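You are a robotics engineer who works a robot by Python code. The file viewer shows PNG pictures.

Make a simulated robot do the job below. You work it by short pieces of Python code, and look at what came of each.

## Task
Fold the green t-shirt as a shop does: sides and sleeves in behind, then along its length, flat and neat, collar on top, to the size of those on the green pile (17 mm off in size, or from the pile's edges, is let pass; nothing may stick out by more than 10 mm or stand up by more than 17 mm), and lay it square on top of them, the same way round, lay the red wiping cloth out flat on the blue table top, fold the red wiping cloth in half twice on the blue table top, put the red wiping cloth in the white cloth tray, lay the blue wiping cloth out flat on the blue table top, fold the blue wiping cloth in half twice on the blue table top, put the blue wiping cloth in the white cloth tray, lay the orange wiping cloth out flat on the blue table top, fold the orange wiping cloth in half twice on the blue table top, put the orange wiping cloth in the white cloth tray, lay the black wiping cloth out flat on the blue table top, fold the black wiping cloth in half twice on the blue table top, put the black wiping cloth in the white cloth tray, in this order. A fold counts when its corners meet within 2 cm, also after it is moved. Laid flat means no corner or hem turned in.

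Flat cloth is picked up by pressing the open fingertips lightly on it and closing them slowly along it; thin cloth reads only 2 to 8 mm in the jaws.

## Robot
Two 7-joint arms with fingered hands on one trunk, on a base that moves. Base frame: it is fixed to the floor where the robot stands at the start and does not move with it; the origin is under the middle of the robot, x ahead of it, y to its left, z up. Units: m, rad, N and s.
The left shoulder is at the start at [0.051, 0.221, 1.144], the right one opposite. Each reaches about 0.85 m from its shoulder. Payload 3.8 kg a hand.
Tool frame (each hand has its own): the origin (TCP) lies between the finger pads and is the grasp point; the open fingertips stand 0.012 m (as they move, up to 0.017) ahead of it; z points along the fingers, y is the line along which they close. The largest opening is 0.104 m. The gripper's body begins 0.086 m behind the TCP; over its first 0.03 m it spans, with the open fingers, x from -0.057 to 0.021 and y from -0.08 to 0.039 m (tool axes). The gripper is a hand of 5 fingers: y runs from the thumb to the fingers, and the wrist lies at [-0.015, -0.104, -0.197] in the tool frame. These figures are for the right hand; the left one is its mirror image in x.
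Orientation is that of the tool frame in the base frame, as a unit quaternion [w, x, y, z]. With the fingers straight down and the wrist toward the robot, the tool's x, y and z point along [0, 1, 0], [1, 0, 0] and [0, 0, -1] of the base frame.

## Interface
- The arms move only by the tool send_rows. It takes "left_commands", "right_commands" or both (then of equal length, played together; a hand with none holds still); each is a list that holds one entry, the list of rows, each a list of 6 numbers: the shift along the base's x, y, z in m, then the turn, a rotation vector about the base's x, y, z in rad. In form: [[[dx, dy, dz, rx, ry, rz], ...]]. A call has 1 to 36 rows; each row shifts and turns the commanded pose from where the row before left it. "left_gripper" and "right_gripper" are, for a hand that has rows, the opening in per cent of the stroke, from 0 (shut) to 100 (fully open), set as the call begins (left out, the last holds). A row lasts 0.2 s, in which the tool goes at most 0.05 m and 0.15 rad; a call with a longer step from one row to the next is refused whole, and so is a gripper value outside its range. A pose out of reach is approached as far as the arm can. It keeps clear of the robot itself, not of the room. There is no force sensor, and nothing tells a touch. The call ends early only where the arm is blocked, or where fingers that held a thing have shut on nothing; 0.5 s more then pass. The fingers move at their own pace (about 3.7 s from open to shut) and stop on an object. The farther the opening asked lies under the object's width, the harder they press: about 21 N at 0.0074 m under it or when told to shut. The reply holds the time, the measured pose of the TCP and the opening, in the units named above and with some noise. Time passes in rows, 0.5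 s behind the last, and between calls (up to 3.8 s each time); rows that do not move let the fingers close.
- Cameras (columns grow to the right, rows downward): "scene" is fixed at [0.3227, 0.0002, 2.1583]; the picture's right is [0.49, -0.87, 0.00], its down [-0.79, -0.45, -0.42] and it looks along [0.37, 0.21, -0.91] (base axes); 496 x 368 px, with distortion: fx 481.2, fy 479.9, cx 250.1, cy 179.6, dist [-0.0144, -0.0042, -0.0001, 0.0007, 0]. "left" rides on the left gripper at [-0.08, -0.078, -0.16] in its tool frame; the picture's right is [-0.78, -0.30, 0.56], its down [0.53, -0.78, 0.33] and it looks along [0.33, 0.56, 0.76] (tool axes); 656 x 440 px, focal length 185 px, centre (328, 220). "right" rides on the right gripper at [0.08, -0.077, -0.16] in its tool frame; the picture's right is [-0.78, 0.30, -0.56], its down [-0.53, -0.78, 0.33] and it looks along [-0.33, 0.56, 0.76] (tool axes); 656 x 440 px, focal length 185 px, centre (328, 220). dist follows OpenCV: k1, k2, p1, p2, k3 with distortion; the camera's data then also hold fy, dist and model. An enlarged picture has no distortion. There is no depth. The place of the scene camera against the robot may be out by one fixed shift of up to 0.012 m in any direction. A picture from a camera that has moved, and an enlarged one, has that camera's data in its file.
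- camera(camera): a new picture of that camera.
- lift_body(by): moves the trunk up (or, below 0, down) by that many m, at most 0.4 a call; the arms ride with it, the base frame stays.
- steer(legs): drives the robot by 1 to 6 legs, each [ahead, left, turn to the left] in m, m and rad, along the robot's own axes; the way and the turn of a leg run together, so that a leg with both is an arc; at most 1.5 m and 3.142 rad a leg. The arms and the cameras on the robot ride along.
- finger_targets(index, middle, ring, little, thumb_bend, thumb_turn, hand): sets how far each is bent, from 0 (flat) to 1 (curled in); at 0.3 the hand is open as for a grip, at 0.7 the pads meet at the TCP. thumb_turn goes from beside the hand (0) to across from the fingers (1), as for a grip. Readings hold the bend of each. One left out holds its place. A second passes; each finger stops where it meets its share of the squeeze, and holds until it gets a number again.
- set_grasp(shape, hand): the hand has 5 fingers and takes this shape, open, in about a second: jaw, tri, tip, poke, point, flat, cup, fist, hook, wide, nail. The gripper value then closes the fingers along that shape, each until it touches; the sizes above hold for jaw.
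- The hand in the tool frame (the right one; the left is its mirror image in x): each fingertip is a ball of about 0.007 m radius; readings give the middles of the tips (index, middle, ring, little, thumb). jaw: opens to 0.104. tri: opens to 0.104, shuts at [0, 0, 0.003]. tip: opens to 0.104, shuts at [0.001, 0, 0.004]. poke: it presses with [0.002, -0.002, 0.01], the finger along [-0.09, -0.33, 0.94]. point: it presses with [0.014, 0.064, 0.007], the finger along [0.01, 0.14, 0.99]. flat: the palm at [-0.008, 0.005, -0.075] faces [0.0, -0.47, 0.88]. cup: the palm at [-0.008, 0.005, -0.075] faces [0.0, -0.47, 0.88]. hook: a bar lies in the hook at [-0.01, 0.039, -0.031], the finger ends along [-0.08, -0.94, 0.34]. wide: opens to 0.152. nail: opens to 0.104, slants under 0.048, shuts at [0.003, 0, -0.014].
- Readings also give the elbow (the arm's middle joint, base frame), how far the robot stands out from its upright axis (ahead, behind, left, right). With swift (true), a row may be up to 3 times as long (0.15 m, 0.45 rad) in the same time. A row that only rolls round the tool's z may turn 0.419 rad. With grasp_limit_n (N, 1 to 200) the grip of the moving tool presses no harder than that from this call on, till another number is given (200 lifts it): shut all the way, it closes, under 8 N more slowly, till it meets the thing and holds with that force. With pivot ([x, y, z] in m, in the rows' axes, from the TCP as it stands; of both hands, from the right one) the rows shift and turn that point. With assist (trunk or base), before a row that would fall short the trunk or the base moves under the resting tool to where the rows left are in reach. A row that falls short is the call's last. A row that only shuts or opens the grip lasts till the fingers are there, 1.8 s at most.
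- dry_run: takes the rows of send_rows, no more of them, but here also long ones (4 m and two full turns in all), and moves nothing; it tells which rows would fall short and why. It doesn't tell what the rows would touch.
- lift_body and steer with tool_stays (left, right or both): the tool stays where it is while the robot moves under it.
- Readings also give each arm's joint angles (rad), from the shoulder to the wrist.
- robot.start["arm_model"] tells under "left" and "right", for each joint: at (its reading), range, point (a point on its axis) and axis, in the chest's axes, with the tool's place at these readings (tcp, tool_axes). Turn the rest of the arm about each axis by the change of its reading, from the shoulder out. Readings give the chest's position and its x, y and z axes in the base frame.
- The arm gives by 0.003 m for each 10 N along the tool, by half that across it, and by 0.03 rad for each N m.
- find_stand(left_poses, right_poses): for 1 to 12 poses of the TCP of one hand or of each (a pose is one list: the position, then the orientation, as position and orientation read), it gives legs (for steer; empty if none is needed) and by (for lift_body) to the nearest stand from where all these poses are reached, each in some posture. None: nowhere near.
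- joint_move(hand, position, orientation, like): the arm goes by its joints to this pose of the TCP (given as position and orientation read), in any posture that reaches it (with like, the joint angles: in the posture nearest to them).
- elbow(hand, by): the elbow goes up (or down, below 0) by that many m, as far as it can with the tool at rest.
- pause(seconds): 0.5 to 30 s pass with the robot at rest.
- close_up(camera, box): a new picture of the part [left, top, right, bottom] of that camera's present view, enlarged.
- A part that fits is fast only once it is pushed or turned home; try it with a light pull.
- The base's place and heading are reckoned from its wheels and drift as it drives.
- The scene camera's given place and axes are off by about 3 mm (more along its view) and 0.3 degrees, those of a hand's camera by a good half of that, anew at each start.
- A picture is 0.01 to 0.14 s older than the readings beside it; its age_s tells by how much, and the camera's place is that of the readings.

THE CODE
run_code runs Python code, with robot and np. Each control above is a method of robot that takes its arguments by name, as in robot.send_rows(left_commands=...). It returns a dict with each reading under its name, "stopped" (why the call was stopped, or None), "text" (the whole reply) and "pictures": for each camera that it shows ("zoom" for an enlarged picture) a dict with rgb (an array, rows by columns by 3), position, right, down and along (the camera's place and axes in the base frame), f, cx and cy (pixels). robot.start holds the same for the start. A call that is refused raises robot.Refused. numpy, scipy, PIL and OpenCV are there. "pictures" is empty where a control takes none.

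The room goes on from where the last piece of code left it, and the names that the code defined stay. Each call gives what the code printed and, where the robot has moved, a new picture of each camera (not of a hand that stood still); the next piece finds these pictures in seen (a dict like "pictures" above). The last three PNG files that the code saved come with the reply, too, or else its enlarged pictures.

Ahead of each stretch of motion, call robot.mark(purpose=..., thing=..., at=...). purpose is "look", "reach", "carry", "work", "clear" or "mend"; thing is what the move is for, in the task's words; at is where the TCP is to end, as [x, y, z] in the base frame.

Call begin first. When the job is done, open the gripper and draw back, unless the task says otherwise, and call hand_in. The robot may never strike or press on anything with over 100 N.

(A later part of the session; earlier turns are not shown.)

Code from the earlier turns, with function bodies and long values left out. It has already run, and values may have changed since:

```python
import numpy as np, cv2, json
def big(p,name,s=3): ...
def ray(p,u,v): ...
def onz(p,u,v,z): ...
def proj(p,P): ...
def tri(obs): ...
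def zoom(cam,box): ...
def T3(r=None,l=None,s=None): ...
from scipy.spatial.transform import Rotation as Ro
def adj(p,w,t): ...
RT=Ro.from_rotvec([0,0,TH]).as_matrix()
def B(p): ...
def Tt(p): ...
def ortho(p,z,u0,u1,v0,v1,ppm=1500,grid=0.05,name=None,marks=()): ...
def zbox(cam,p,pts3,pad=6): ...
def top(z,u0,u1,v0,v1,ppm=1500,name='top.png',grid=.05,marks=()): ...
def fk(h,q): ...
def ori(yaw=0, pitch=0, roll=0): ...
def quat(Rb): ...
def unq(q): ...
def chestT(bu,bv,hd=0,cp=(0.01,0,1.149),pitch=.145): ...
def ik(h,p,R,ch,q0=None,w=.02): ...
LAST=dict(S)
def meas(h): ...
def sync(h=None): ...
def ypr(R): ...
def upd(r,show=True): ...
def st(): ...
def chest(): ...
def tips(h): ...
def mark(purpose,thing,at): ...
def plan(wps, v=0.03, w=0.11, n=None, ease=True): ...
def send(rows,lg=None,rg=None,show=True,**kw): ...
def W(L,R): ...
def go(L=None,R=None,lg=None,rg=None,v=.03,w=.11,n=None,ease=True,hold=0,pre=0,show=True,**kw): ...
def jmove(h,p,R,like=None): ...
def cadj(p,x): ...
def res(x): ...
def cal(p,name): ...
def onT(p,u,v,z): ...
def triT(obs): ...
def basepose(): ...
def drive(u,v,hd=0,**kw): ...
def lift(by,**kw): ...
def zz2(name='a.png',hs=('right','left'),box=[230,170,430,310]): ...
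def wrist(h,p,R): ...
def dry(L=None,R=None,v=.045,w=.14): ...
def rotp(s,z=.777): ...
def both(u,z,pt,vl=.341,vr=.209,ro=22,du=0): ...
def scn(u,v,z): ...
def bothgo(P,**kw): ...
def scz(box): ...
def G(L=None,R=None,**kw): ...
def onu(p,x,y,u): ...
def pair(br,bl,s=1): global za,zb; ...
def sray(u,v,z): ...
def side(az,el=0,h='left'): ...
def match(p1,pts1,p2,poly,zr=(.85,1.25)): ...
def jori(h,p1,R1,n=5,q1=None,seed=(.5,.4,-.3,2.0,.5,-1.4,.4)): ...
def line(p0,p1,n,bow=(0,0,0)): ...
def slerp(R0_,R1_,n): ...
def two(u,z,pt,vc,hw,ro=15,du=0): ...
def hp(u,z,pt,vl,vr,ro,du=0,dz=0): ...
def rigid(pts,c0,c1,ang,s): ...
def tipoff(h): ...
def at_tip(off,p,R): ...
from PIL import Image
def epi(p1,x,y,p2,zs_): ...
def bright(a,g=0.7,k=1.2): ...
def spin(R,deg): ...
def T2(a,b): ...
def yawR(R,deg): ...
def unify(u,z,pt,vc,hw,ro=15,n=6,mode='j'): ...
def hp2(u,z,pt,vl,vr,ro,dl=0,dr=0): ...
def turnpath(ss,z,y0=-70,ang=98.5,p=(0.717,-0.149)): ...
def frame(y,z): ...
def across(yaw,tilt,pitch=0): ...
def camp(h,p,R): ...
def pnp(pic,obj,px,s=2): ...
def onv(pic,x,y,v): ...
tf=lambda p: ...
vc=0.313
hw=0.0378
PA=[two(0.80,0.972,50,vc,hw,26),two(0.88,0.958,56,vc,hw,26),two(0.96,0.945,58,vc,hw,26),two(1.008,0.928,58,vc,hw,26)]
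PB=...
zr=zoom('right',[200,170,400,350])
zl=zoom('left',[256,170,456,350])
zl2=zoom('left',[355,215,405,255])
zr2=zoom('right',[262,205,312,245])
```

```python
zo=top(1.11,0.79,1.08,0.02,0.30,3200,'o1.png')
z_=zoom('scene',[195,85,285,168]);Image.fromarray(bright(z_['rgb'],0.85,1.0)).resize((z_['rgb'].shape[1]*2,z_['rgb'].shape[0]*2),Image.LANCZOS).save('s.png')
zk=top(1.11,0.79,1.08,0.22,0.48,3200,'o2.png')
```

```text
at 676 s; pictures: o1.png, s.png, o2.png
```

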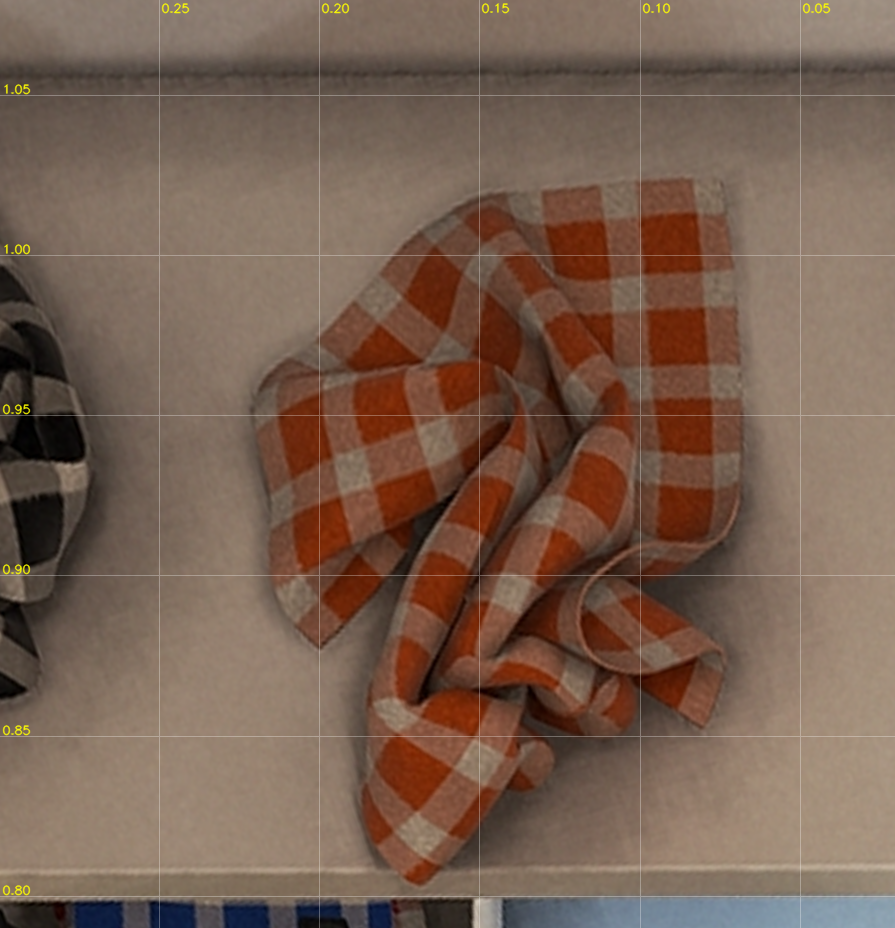

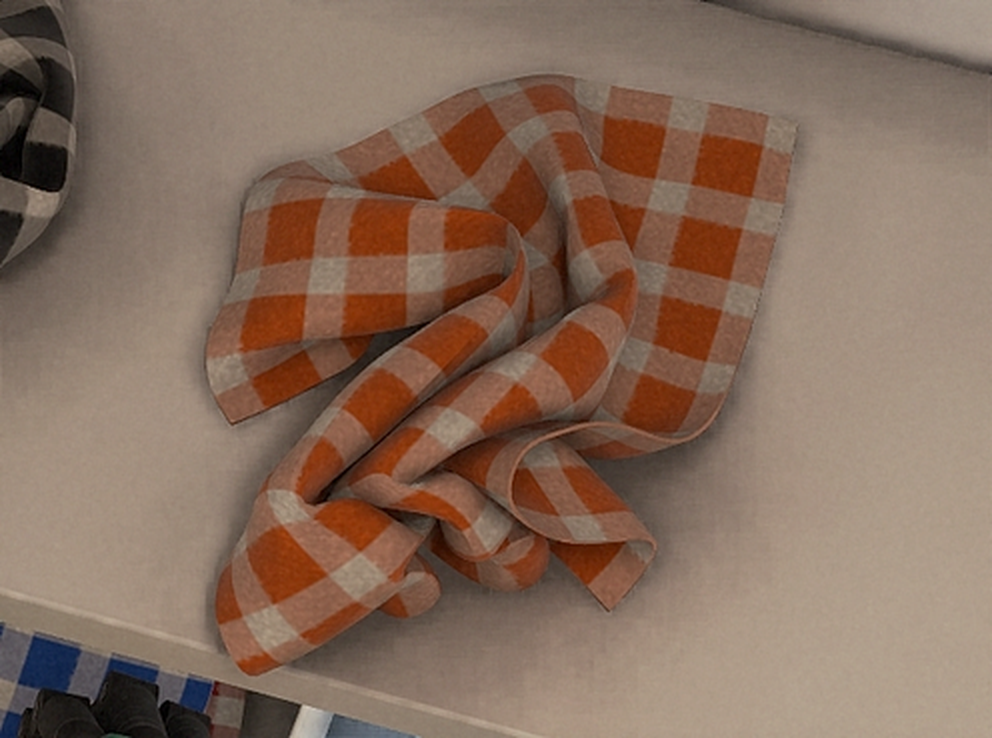

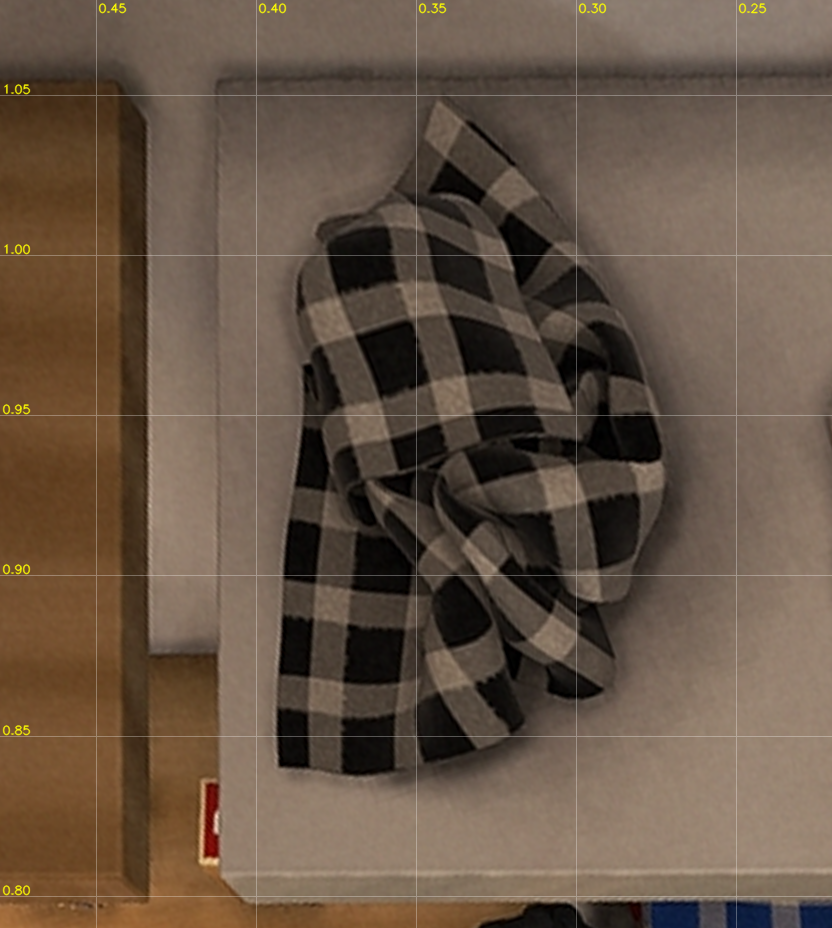

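```python
print(chest(),LAST['trunk travel left (down, up)'],LAST['stands out'])
def pose7(p,R):
    q=Ro.from_matrix(RT@R).as_quat(); return [float(x) for x in B(p)]+[float(q[3]),float(q[0]),float(q[1]),float(q[2])]
for pt in (0,8):
    r=robot.find_stand(right_poses=[pose7((0.995,0.10,1.106),ori(0,pt,5)),pose7((0.97,-0.08,1.12),ori(0,pt,5))]);print(r['text'][:600])
print(np.round(np.array(LAST['right_fingertips']),4))
```

```text
(array([0.23 , 0.307, 1.099]), array([[ 0.978, -0.004,  0.207],
       [ 0.003,  1.   ,  0.001],
       [-0.207,  0.   ,  0.978]])) [-0.174, 0.282] [0.69, 0.38, 0.48, 0.47]
legs: [[0.075, -0.15, 0.0], [0.0, 0.0, 0.524]]
by: 0.0
legs: [[0.075, -0.15, 0.0], [0.0, 0.0, 0.524]]
by: 0.0
[[ 0.007  0.02   0.004]
 [-0.011  0.019  0.004]
 [-0.027  0.021 -0.   ]
 [-0.042  0.022 -0.012]
 [-0.001 -0.021  0.003]]
at 676 s; pictures: scene
```

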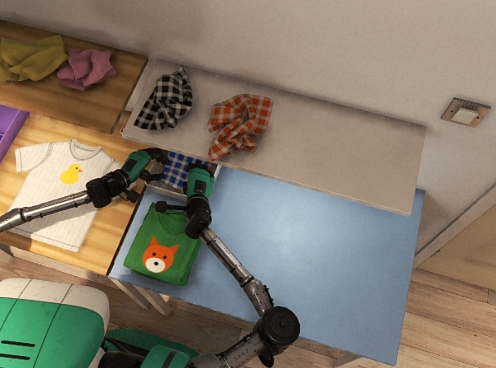

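```python
mark('clear','blue wiping cloth',(0.80,0.38,0.95))
bothgo([two(0.80,0.95,42,0.308,0.075,20)],v=0.03,lg=38,rg=38,show=False)
mark('reach','orange wiping cloth',(0.70,0.06,0.95))
drive(0.10,0.135,0)
def zoomat(cam,pts,pad=10):
    p=robot.camera(camera=cam)['pictures'][cam]
    q=proj(p,np.array([B(x) for x in pts])); W_,H_=p['rgb'].shape[1],p['rgb'].shape[0]
    box=[int(max(0,q[:,0].min()-pad)),int(max(0,q[:,1].min()-pad)),int(min(W_,q[:,0].max()+pad)),int(min(H_,q[:,1].max()+pad))]
    return zoom(cam,box)
def show2(z,name,g=0.7,k=1.1): Image.fromarray(bright(z['rgb'],g,k)).resize((z['rgb'].shape[1]*2,z['rgb'].shape[0]*2),Image.LANCZOS).save(name)
zr=zoomat('right',[(0.83,0.25,0.78),(1.0,0.25,0.78),(1.0,0.38,0.78),(0.83,0.38,0.78)],4);show2(zr,'r.png')
zl=zoomat('left',[(0.83,0.25,0.78),(1.0,0.25,0.78),(1.0,0.38,0.78),(0.83,0.38,0.78)],4);show2(zl,'l.png')
zs=top(0.775,0.80,0.97,0.20,0.42,4000)
```

```text
dry ok
l [0.703 0.215 0.95 ] [  0.1  42.1 -19.9] err [0. 0. 0.] w 0.0384 elb [0.337 0.577 0.987] q [ 1.16  0.93 -1.15  2.15 -0.05 -0.88  1.55]
r [0.703 0.065 0.95 ] [-0.1 42.1 20.2] err [0. 0. 0.] w 0.0395 elb [ 0.342 -0.302  0.99 ] q [ 1.18  0.94 -1.17  2.15 -0.06 -0.89  1.57]
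base [0.101 0.135 0.001] [0.64, 0.36, 0.51, 0.51]
at 680 s; pictures: scene, right, left, r.png, l.png, top.png
```

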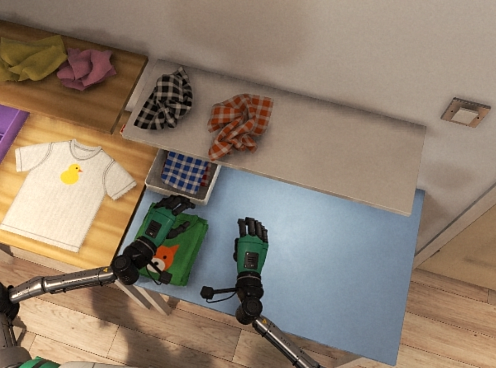

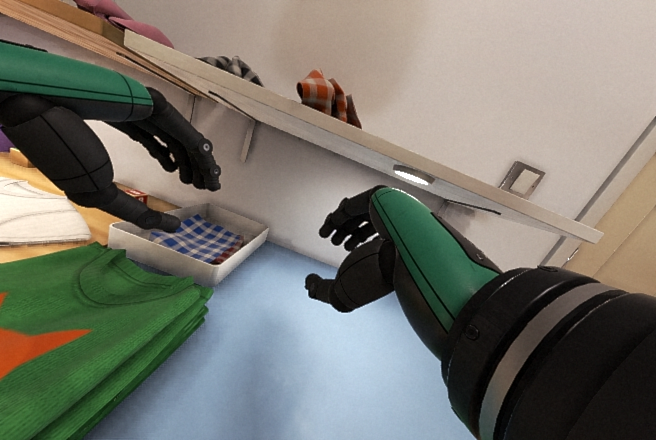

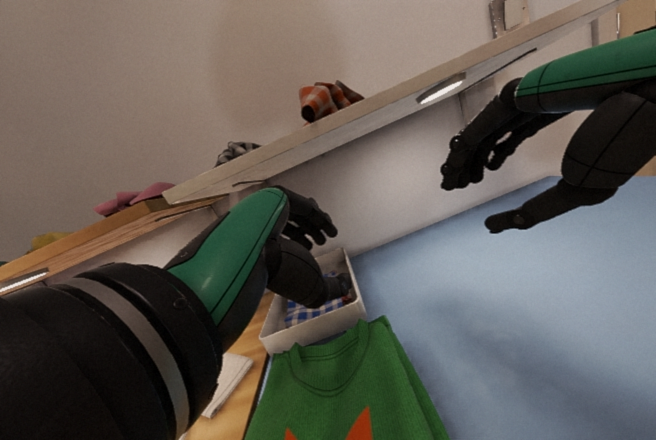

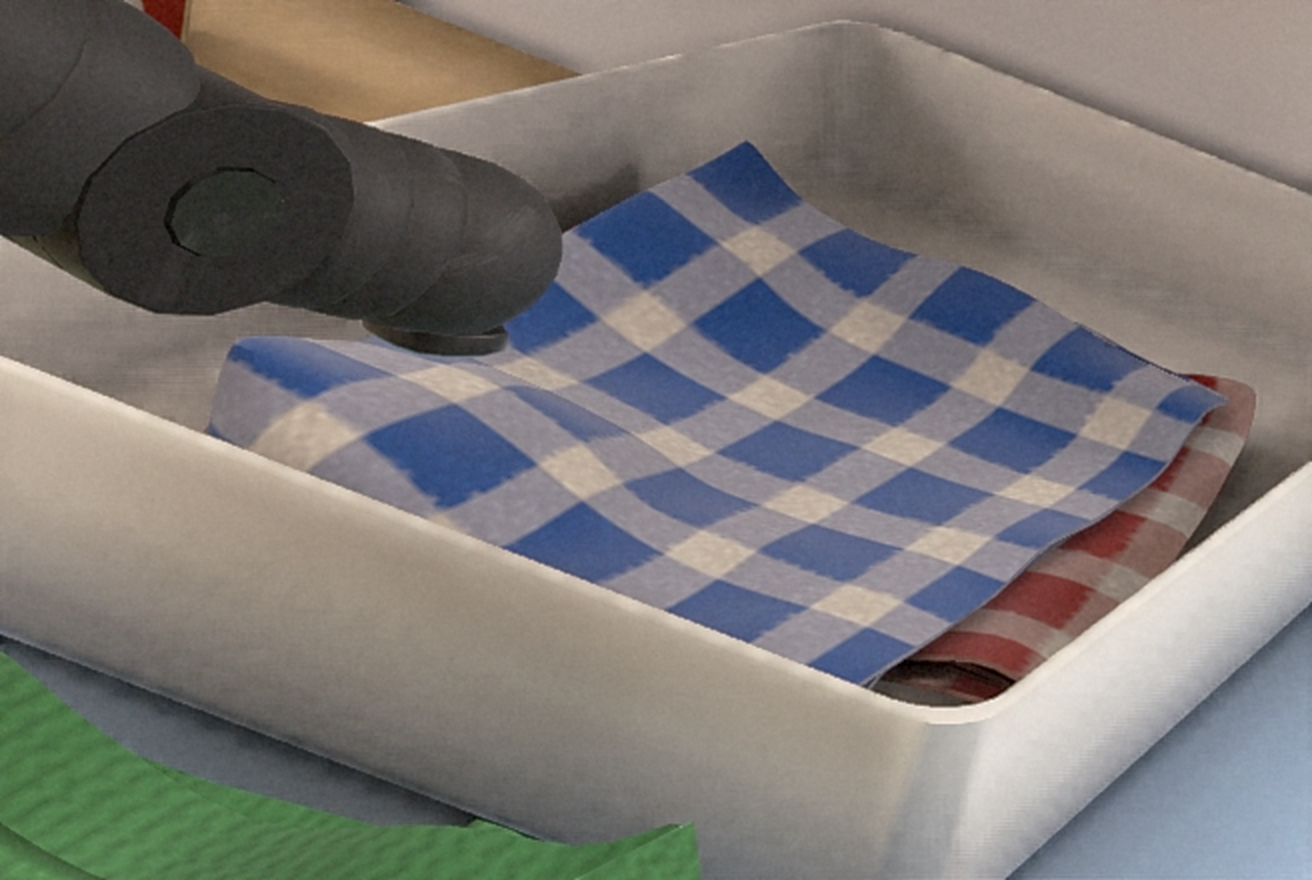

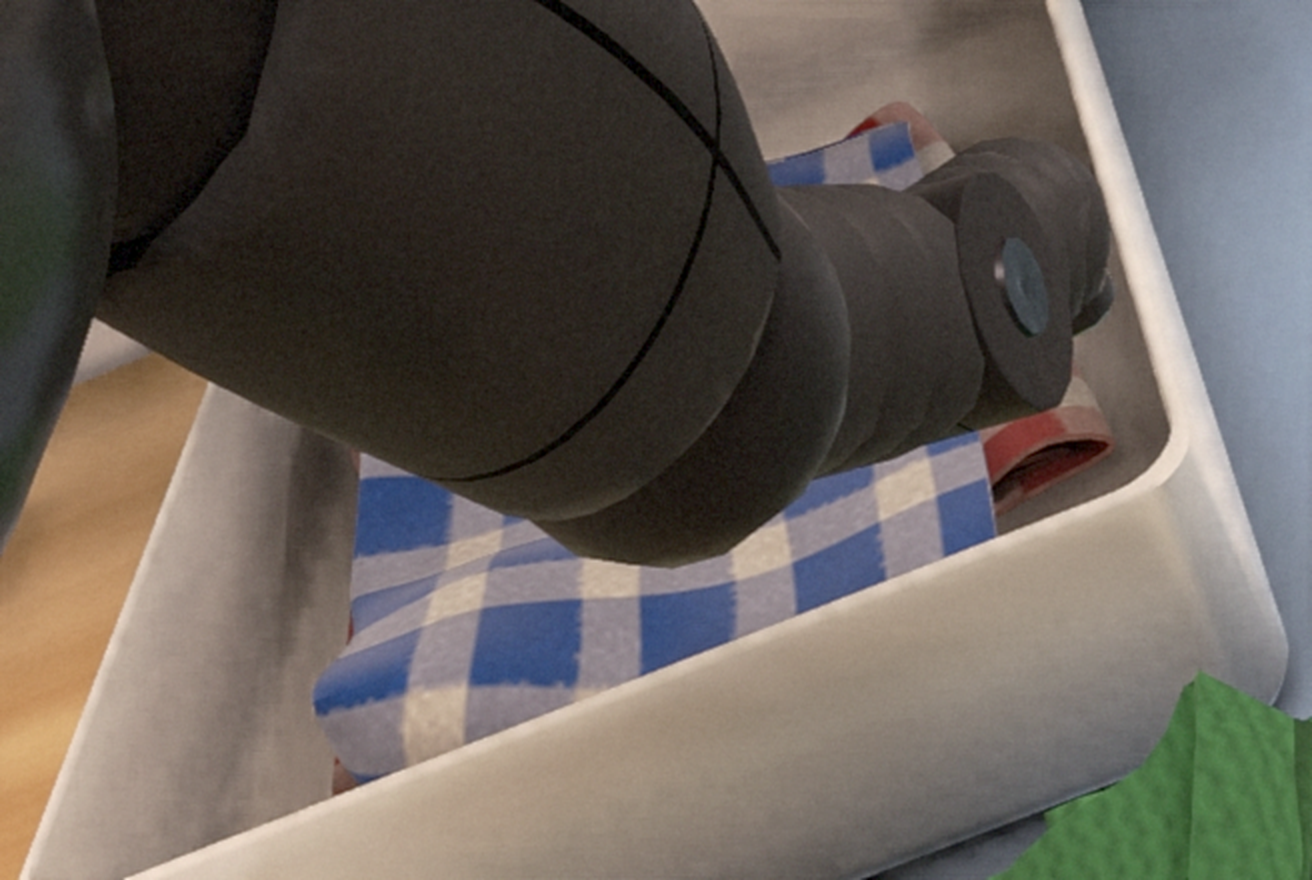

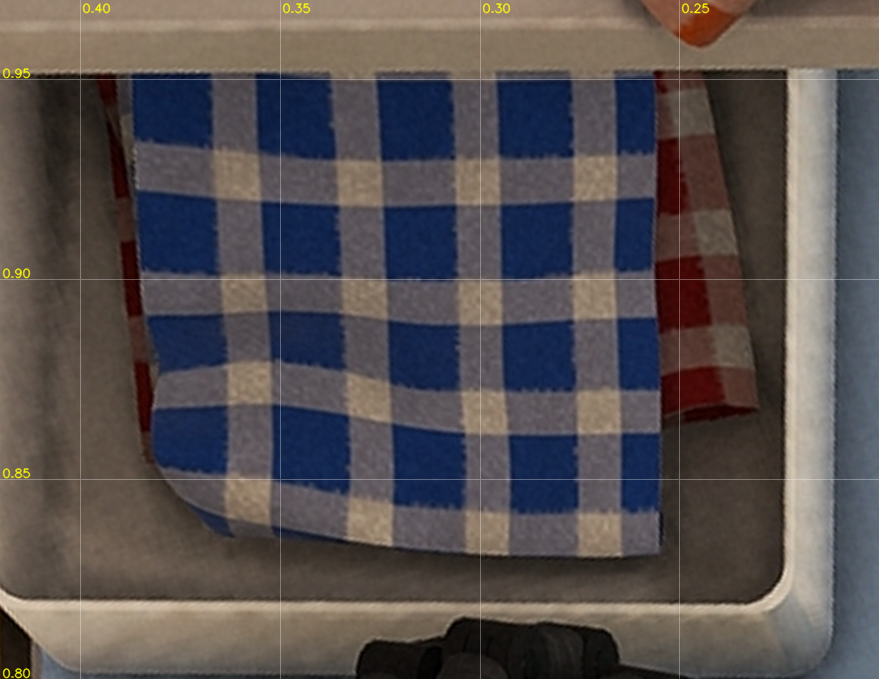

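```python
z_=zoomat('right',[(0.93,0.25,0.775),(1.0,0.25,0.78),(1.0,0.29,0.78)],3);show2(z_,'r.png',0.55,1.2)
print(onT(zr,1225/2,400/2,0.778),onT(zr,748/2,142/2,0.79))
```

```text
[0.986 0.255 0.778] [0.993 0.385 0.79 ]
at 680 s; pictures: r.png
```

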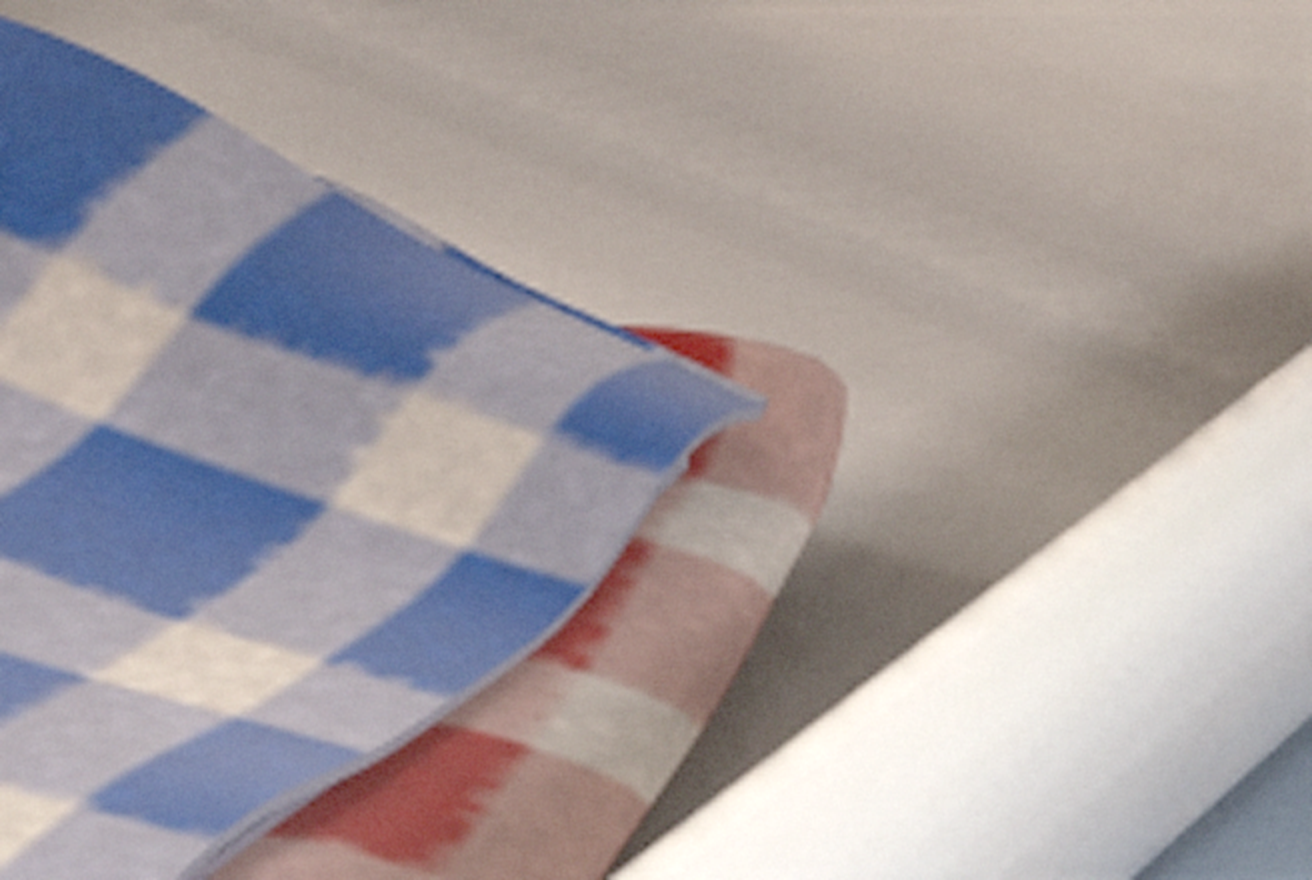

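```python
for a,b in (((608,226),(765,403)),((705,325),(665,470)),((768,442),(588,585)),((882,598),(450,698)),((955,685),(375,752)),((598,358),(558,432)),((660,492),(465,548)),((470,412),(428,380)),((268,500),(193,312)),((505,252),(660,352)),((385,292),(530,305)),((178,338),(340,190))):
    X,e=triT([(zl2,a[0]/2,a[1]/2),(z_,b[0]/2,b[1]/2)]);print(a,np.round(X,4),np.round(np.abs(e).max(),1))
print('red')
for a,b in (((497,170),(835,370)),((895,470),(765,598)),((985,548),(700,728)),((808,500),(640,540))):
    X,e=triT([(zl2,a[0]/2,a[1]/2),(z_,b[0]/2,b[1]/2)]);print(a,np.round(X,4),np.round(np.abs(e).max(),1))
```

```text
(608, 226) [0.981 0.254 0.779] 12.3
(705, 325) [0.963 0.253 0.78 ] 12.8
(768, 442) [0.954 0.253 0.773] 12.3
(882, 598) [0.935 0.252 0.771] 13.5
(955, 685) [0.924 0.252 0.771] 15.8
(598, 358) [0.964 0.262 0.779] 11.1
(660, 492) [0.953 0.262 0.772] 12.4
(470, 412) [0.964 0.274 0.778] 13.4
(268, 500) [0.963 0.292 0.777] 11.2
(505, 252) [0.981 0.263 0.78 ] 11.4
(385, 292) [0.981 0.274 0.779] 9.5
(178, 338) [0.983 0.293 0.781] 11.2
red
(497, 170) [1.    0.256 0.773] 11.7
(895, 470) [0.953 0.242 0.773] 43.8
(985, 548) [0.944 0.239 0.768] 33.0
(808, 500) [0.949 0.251 0.776] 42.4
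at 680 s; pictures: none, as the robot has not moved
```

```python
mark('reach','orange wiping cloth',(0.74,0.06,1.14))
lift(0.11)
G([((0.735,0.215,1.14),ori(0,56,-16))],[((0.735,0.055,1.14),ori(0,56,16))],v=0.03,show=False)
pts=[(0.80,0.22,1.09),(0.80,0.06,1.09),(0.95,0.06,1.16),(0.95,0.22,1.16)]
zr=zoomat('right',pts,4);show2(zr,'r.png',0.75)
zl=zoomat('left',pts,4);show2(zl,'l.png',0.7)
```

```text
l [0.704 0.215 1.059] [ -0.1  41.8 -19.9] err [0. 0. 0.] w 0.0384 elb [0.279 0.499 0.997] q [ 0.58  0.56 -0.59  2.    0.06 -0.79  0.93]
r [0.703 0.066 1.058] [-0.2 42.  20.4] err [0. 0. 0.] w 0.0395 elb [ 0.282 -0.224  0.997] q [ 0.57  0.56 -0.59  2.01  0.03 -0.8   0.96]
[0.097 0.137 1.214] [ 0.997  0.006 -0.079] [-0.285, 0.172]
dry ok
at 683 s; pictures: scene, right, left, r.png, l.png
```

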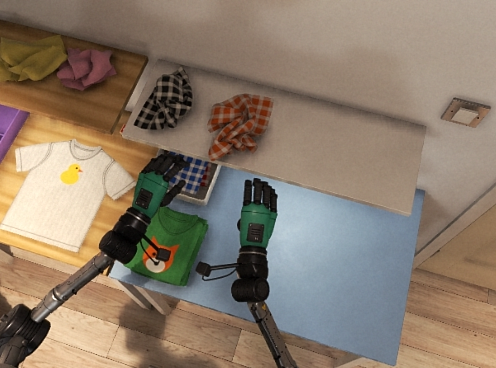

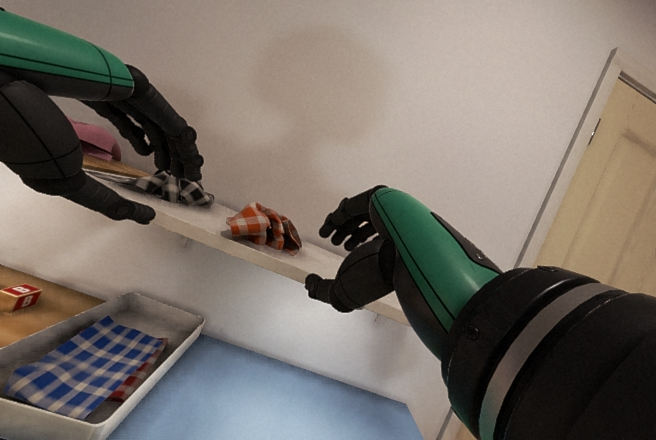

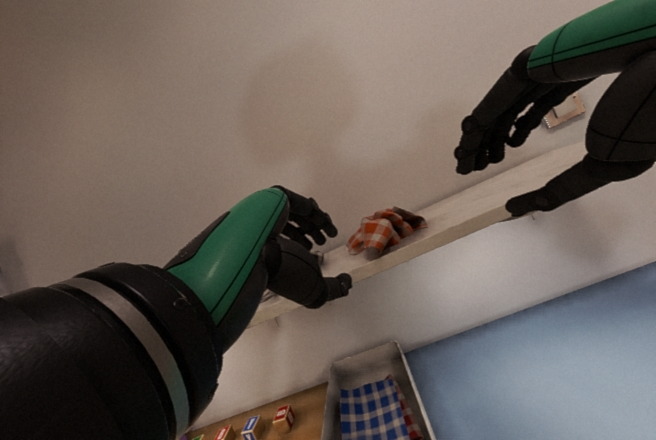

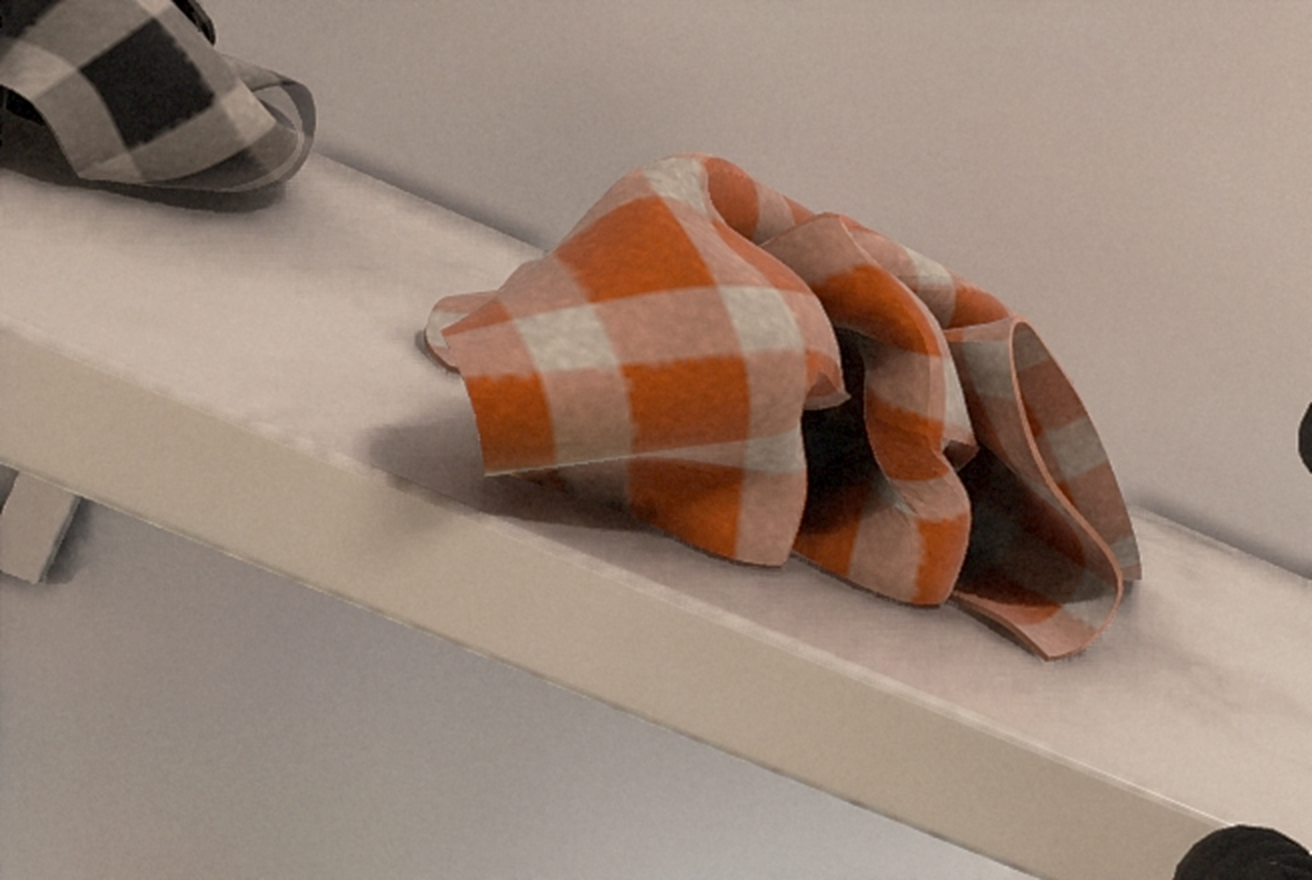

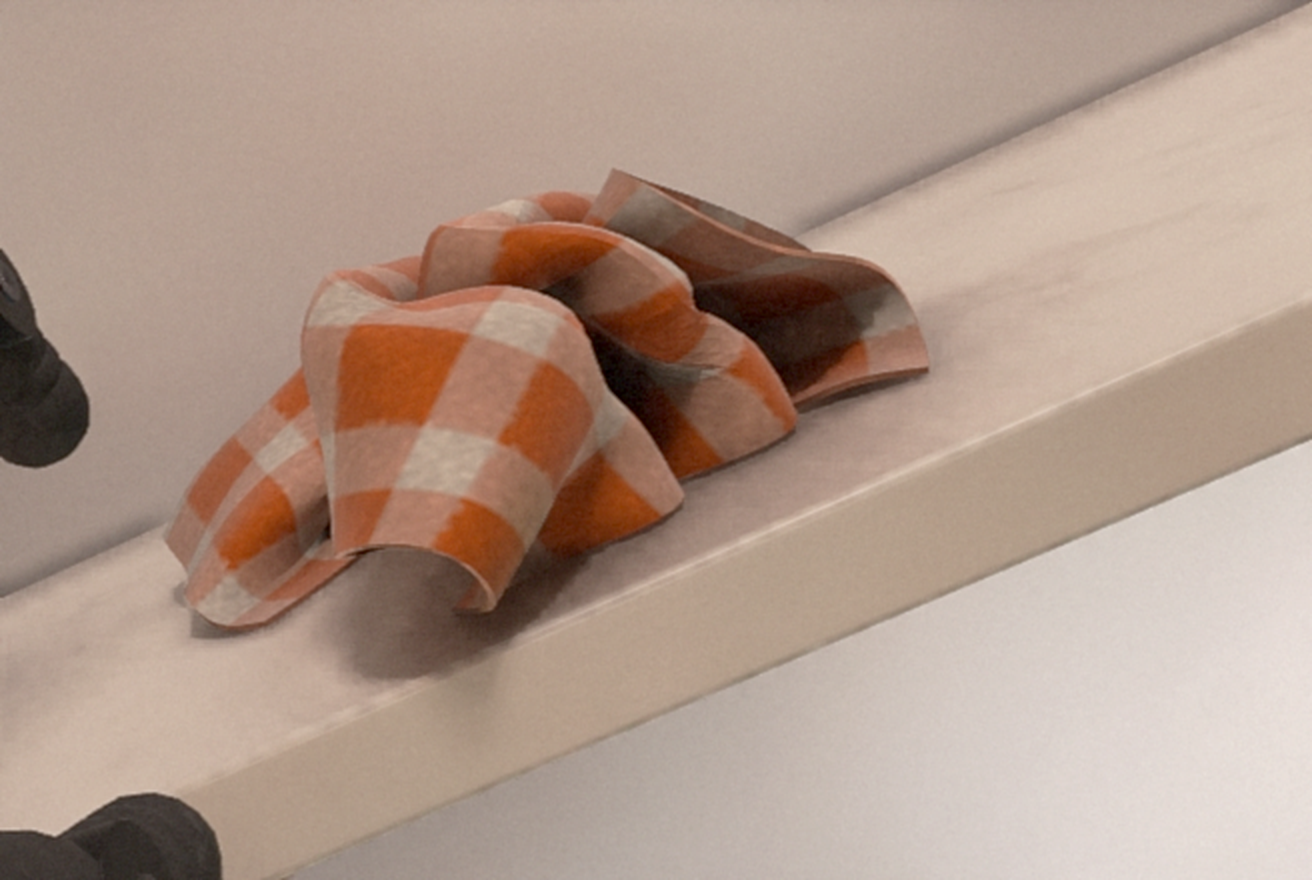

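```python
zl=zoomat('left',[(0.81,0.20,1.10),(0.81,0.14,1.10),(0.85,0.14,1.14),(0.85,0.20,1.14)],2);show2(zl,'l.png',0.65)
zr=zoomat('right',[(0.81,0.20,1.10),(0.81,0.14,1.10),(0.85,0.14,1.14),(0.85,0.20,1.14)],2);show2(zr,'r.png',0.7)
zs=zoom('scene',[200,125,260,168]);show2(zs,'s.png',0.8,1.0)
```

```text
at 683 s; pictures: l.png, r.png, s.png
```

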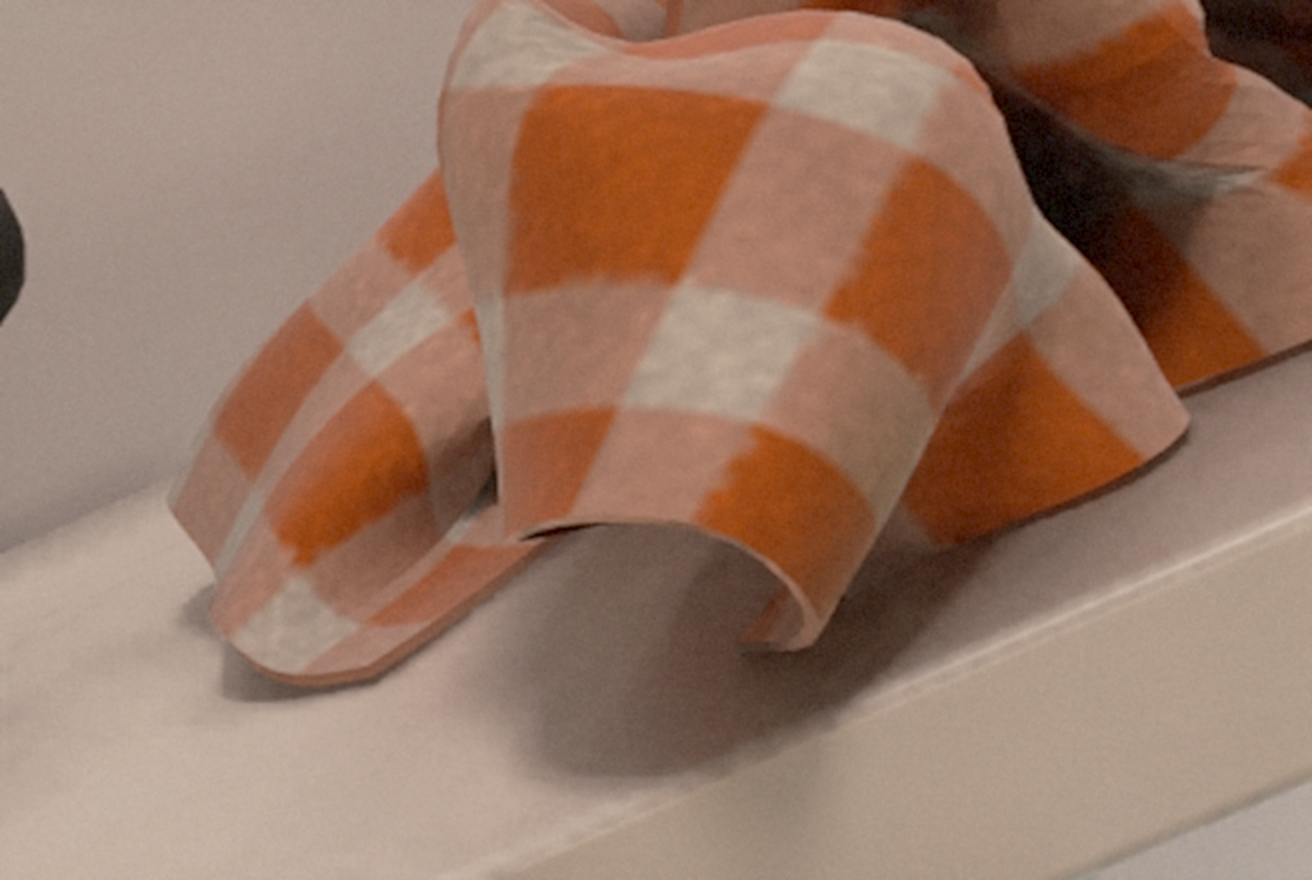

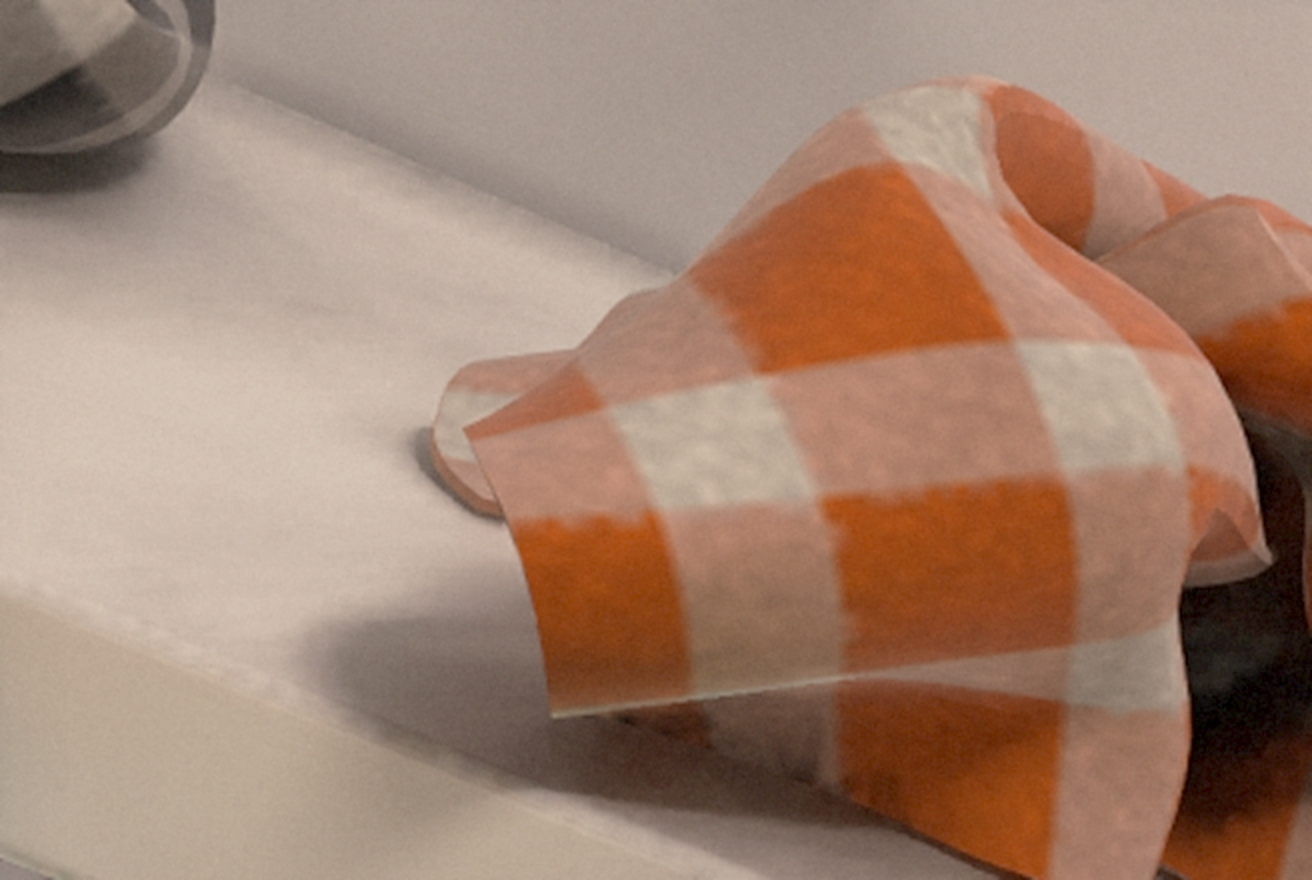

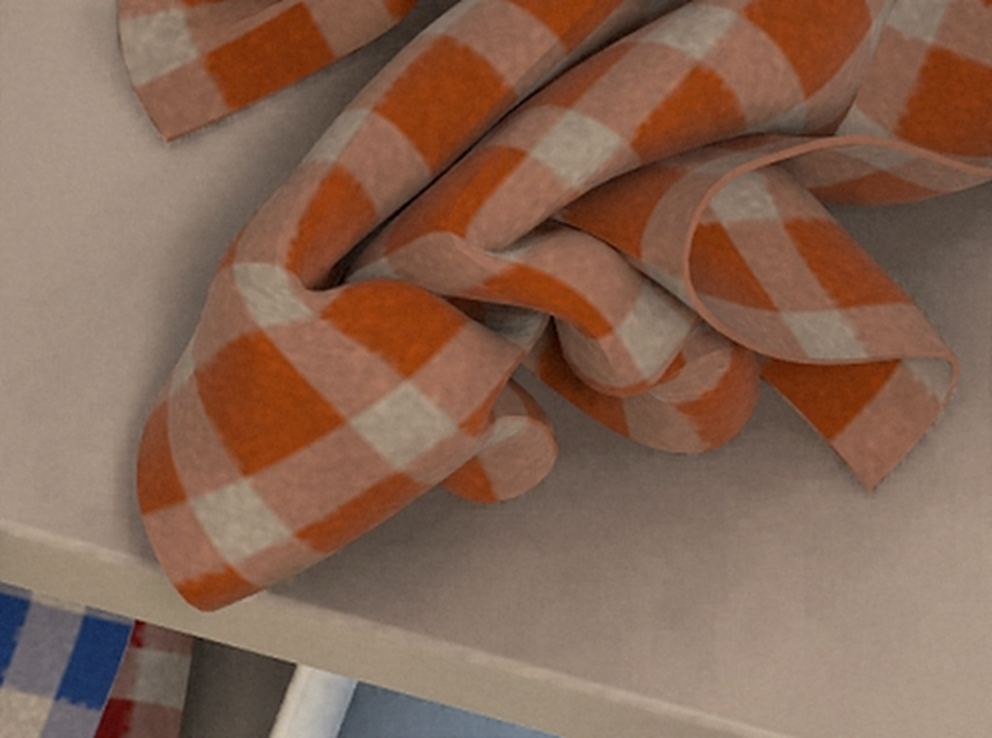

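```python
for n,b,a in (('hem g/o left',(572,520),(468,435)),('hem g/o right',(697,522),(512,520)),('hem o/w',(815,640),(553,712)),('D',(742,642),(620,716)),('w r1',(725,355),(715,445)),('w r2',(860,95),(1095,405)),('w r2 left',(520,45),(935,130)),('C white',(290,630),(455,420)),('low o/w',(1140,460),(1055,885))):
    print(n,T2(a,b))
print('C',np.round(onT(zl,375/2,678/2,1.097),3),np.round(onT(zs,168/2,140/2,1.097),3), triT([(zl,375/2,678/2),(zs,168/2,140/2)]))
print('archleft',triT([(zl,505/2,542/2),(zs,140/2,440/2)]))
print('w r1 scene',triT([(zl,725/2,355/2),(zs,240/2,520/2)]))
print(np.round(tips('right'),3),np.round(tips('left'),3))
```

```text
hem g/o left ([0.804, 0.178, 1.119], np.float64(7.3))
hem g/o right ([0.796, 0.17, 1.116], np.float64(8.4))
hem o/w ([0.807, 0.165, 1.102], np.float64(7.7))
D ([0.835, 0.168, 1.096], np.float64(9.0))
w r1 ([0.805, 0.162, 1.125], np.float64(7.7))
w r2 ([0.821, 0.143, 1.137], np.float64(6.8))
w r2 left ([0.829, 0.164, 1.15], np.float64(8.9))
C white ([0.88, 0.206, 1.103], np.float64(8.7))
low o/w ([0.837, 0.132, 1.097], np.float64(6.7))
C [0.881 0.2   1.097] [0.881 0.21  1.097] (array([0.879, 0.205, 1.099]), [array([-23.9,   3.7]), array([14.3,  5.9])])
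archleft (array([0.819, 0.187, 1.119]), [array([-27.6,   3.9]), array([13.6,  6.2])])
w r1 scene (array([0.806, 0.166, 1.128]), [array([-30.8,   3.7]), array([13.7,  7.5])])
[[0.752 0.061 1.163]
 [0.756 0.044 1.16 ]
 [0.756 0.028 1.16 ]
 [0.75  0.012 1.165]
 [0.722 0.055 1.117]] [[0.752 0.209 1.162]
 [0.756 0.225 1.159]
 [0.757 0.243 1.16 ]
 [0.751 0.259 1.166]
 [0.722 0.215 1.116]]
at 683 s; pictures: none, as the robot has not moved
```

```python
pts=[(0.85,0.06,1.095),(0.85,0.13,1.095),(0.92,0.06,1.15),(0.92,0.13,1.15)]
zl=zoomat('left',pts,2);show2(zl,'l.png',0.6)
zr=zoomat('right',pts,2);show2(zr,'r.png',0.6)
zs=zoom('scene',[225,115,275,155]);show2(zs,'s.png',0.8,1.0)
```

```text
at 683 s; pictures: l.png, r.png, s.png
```

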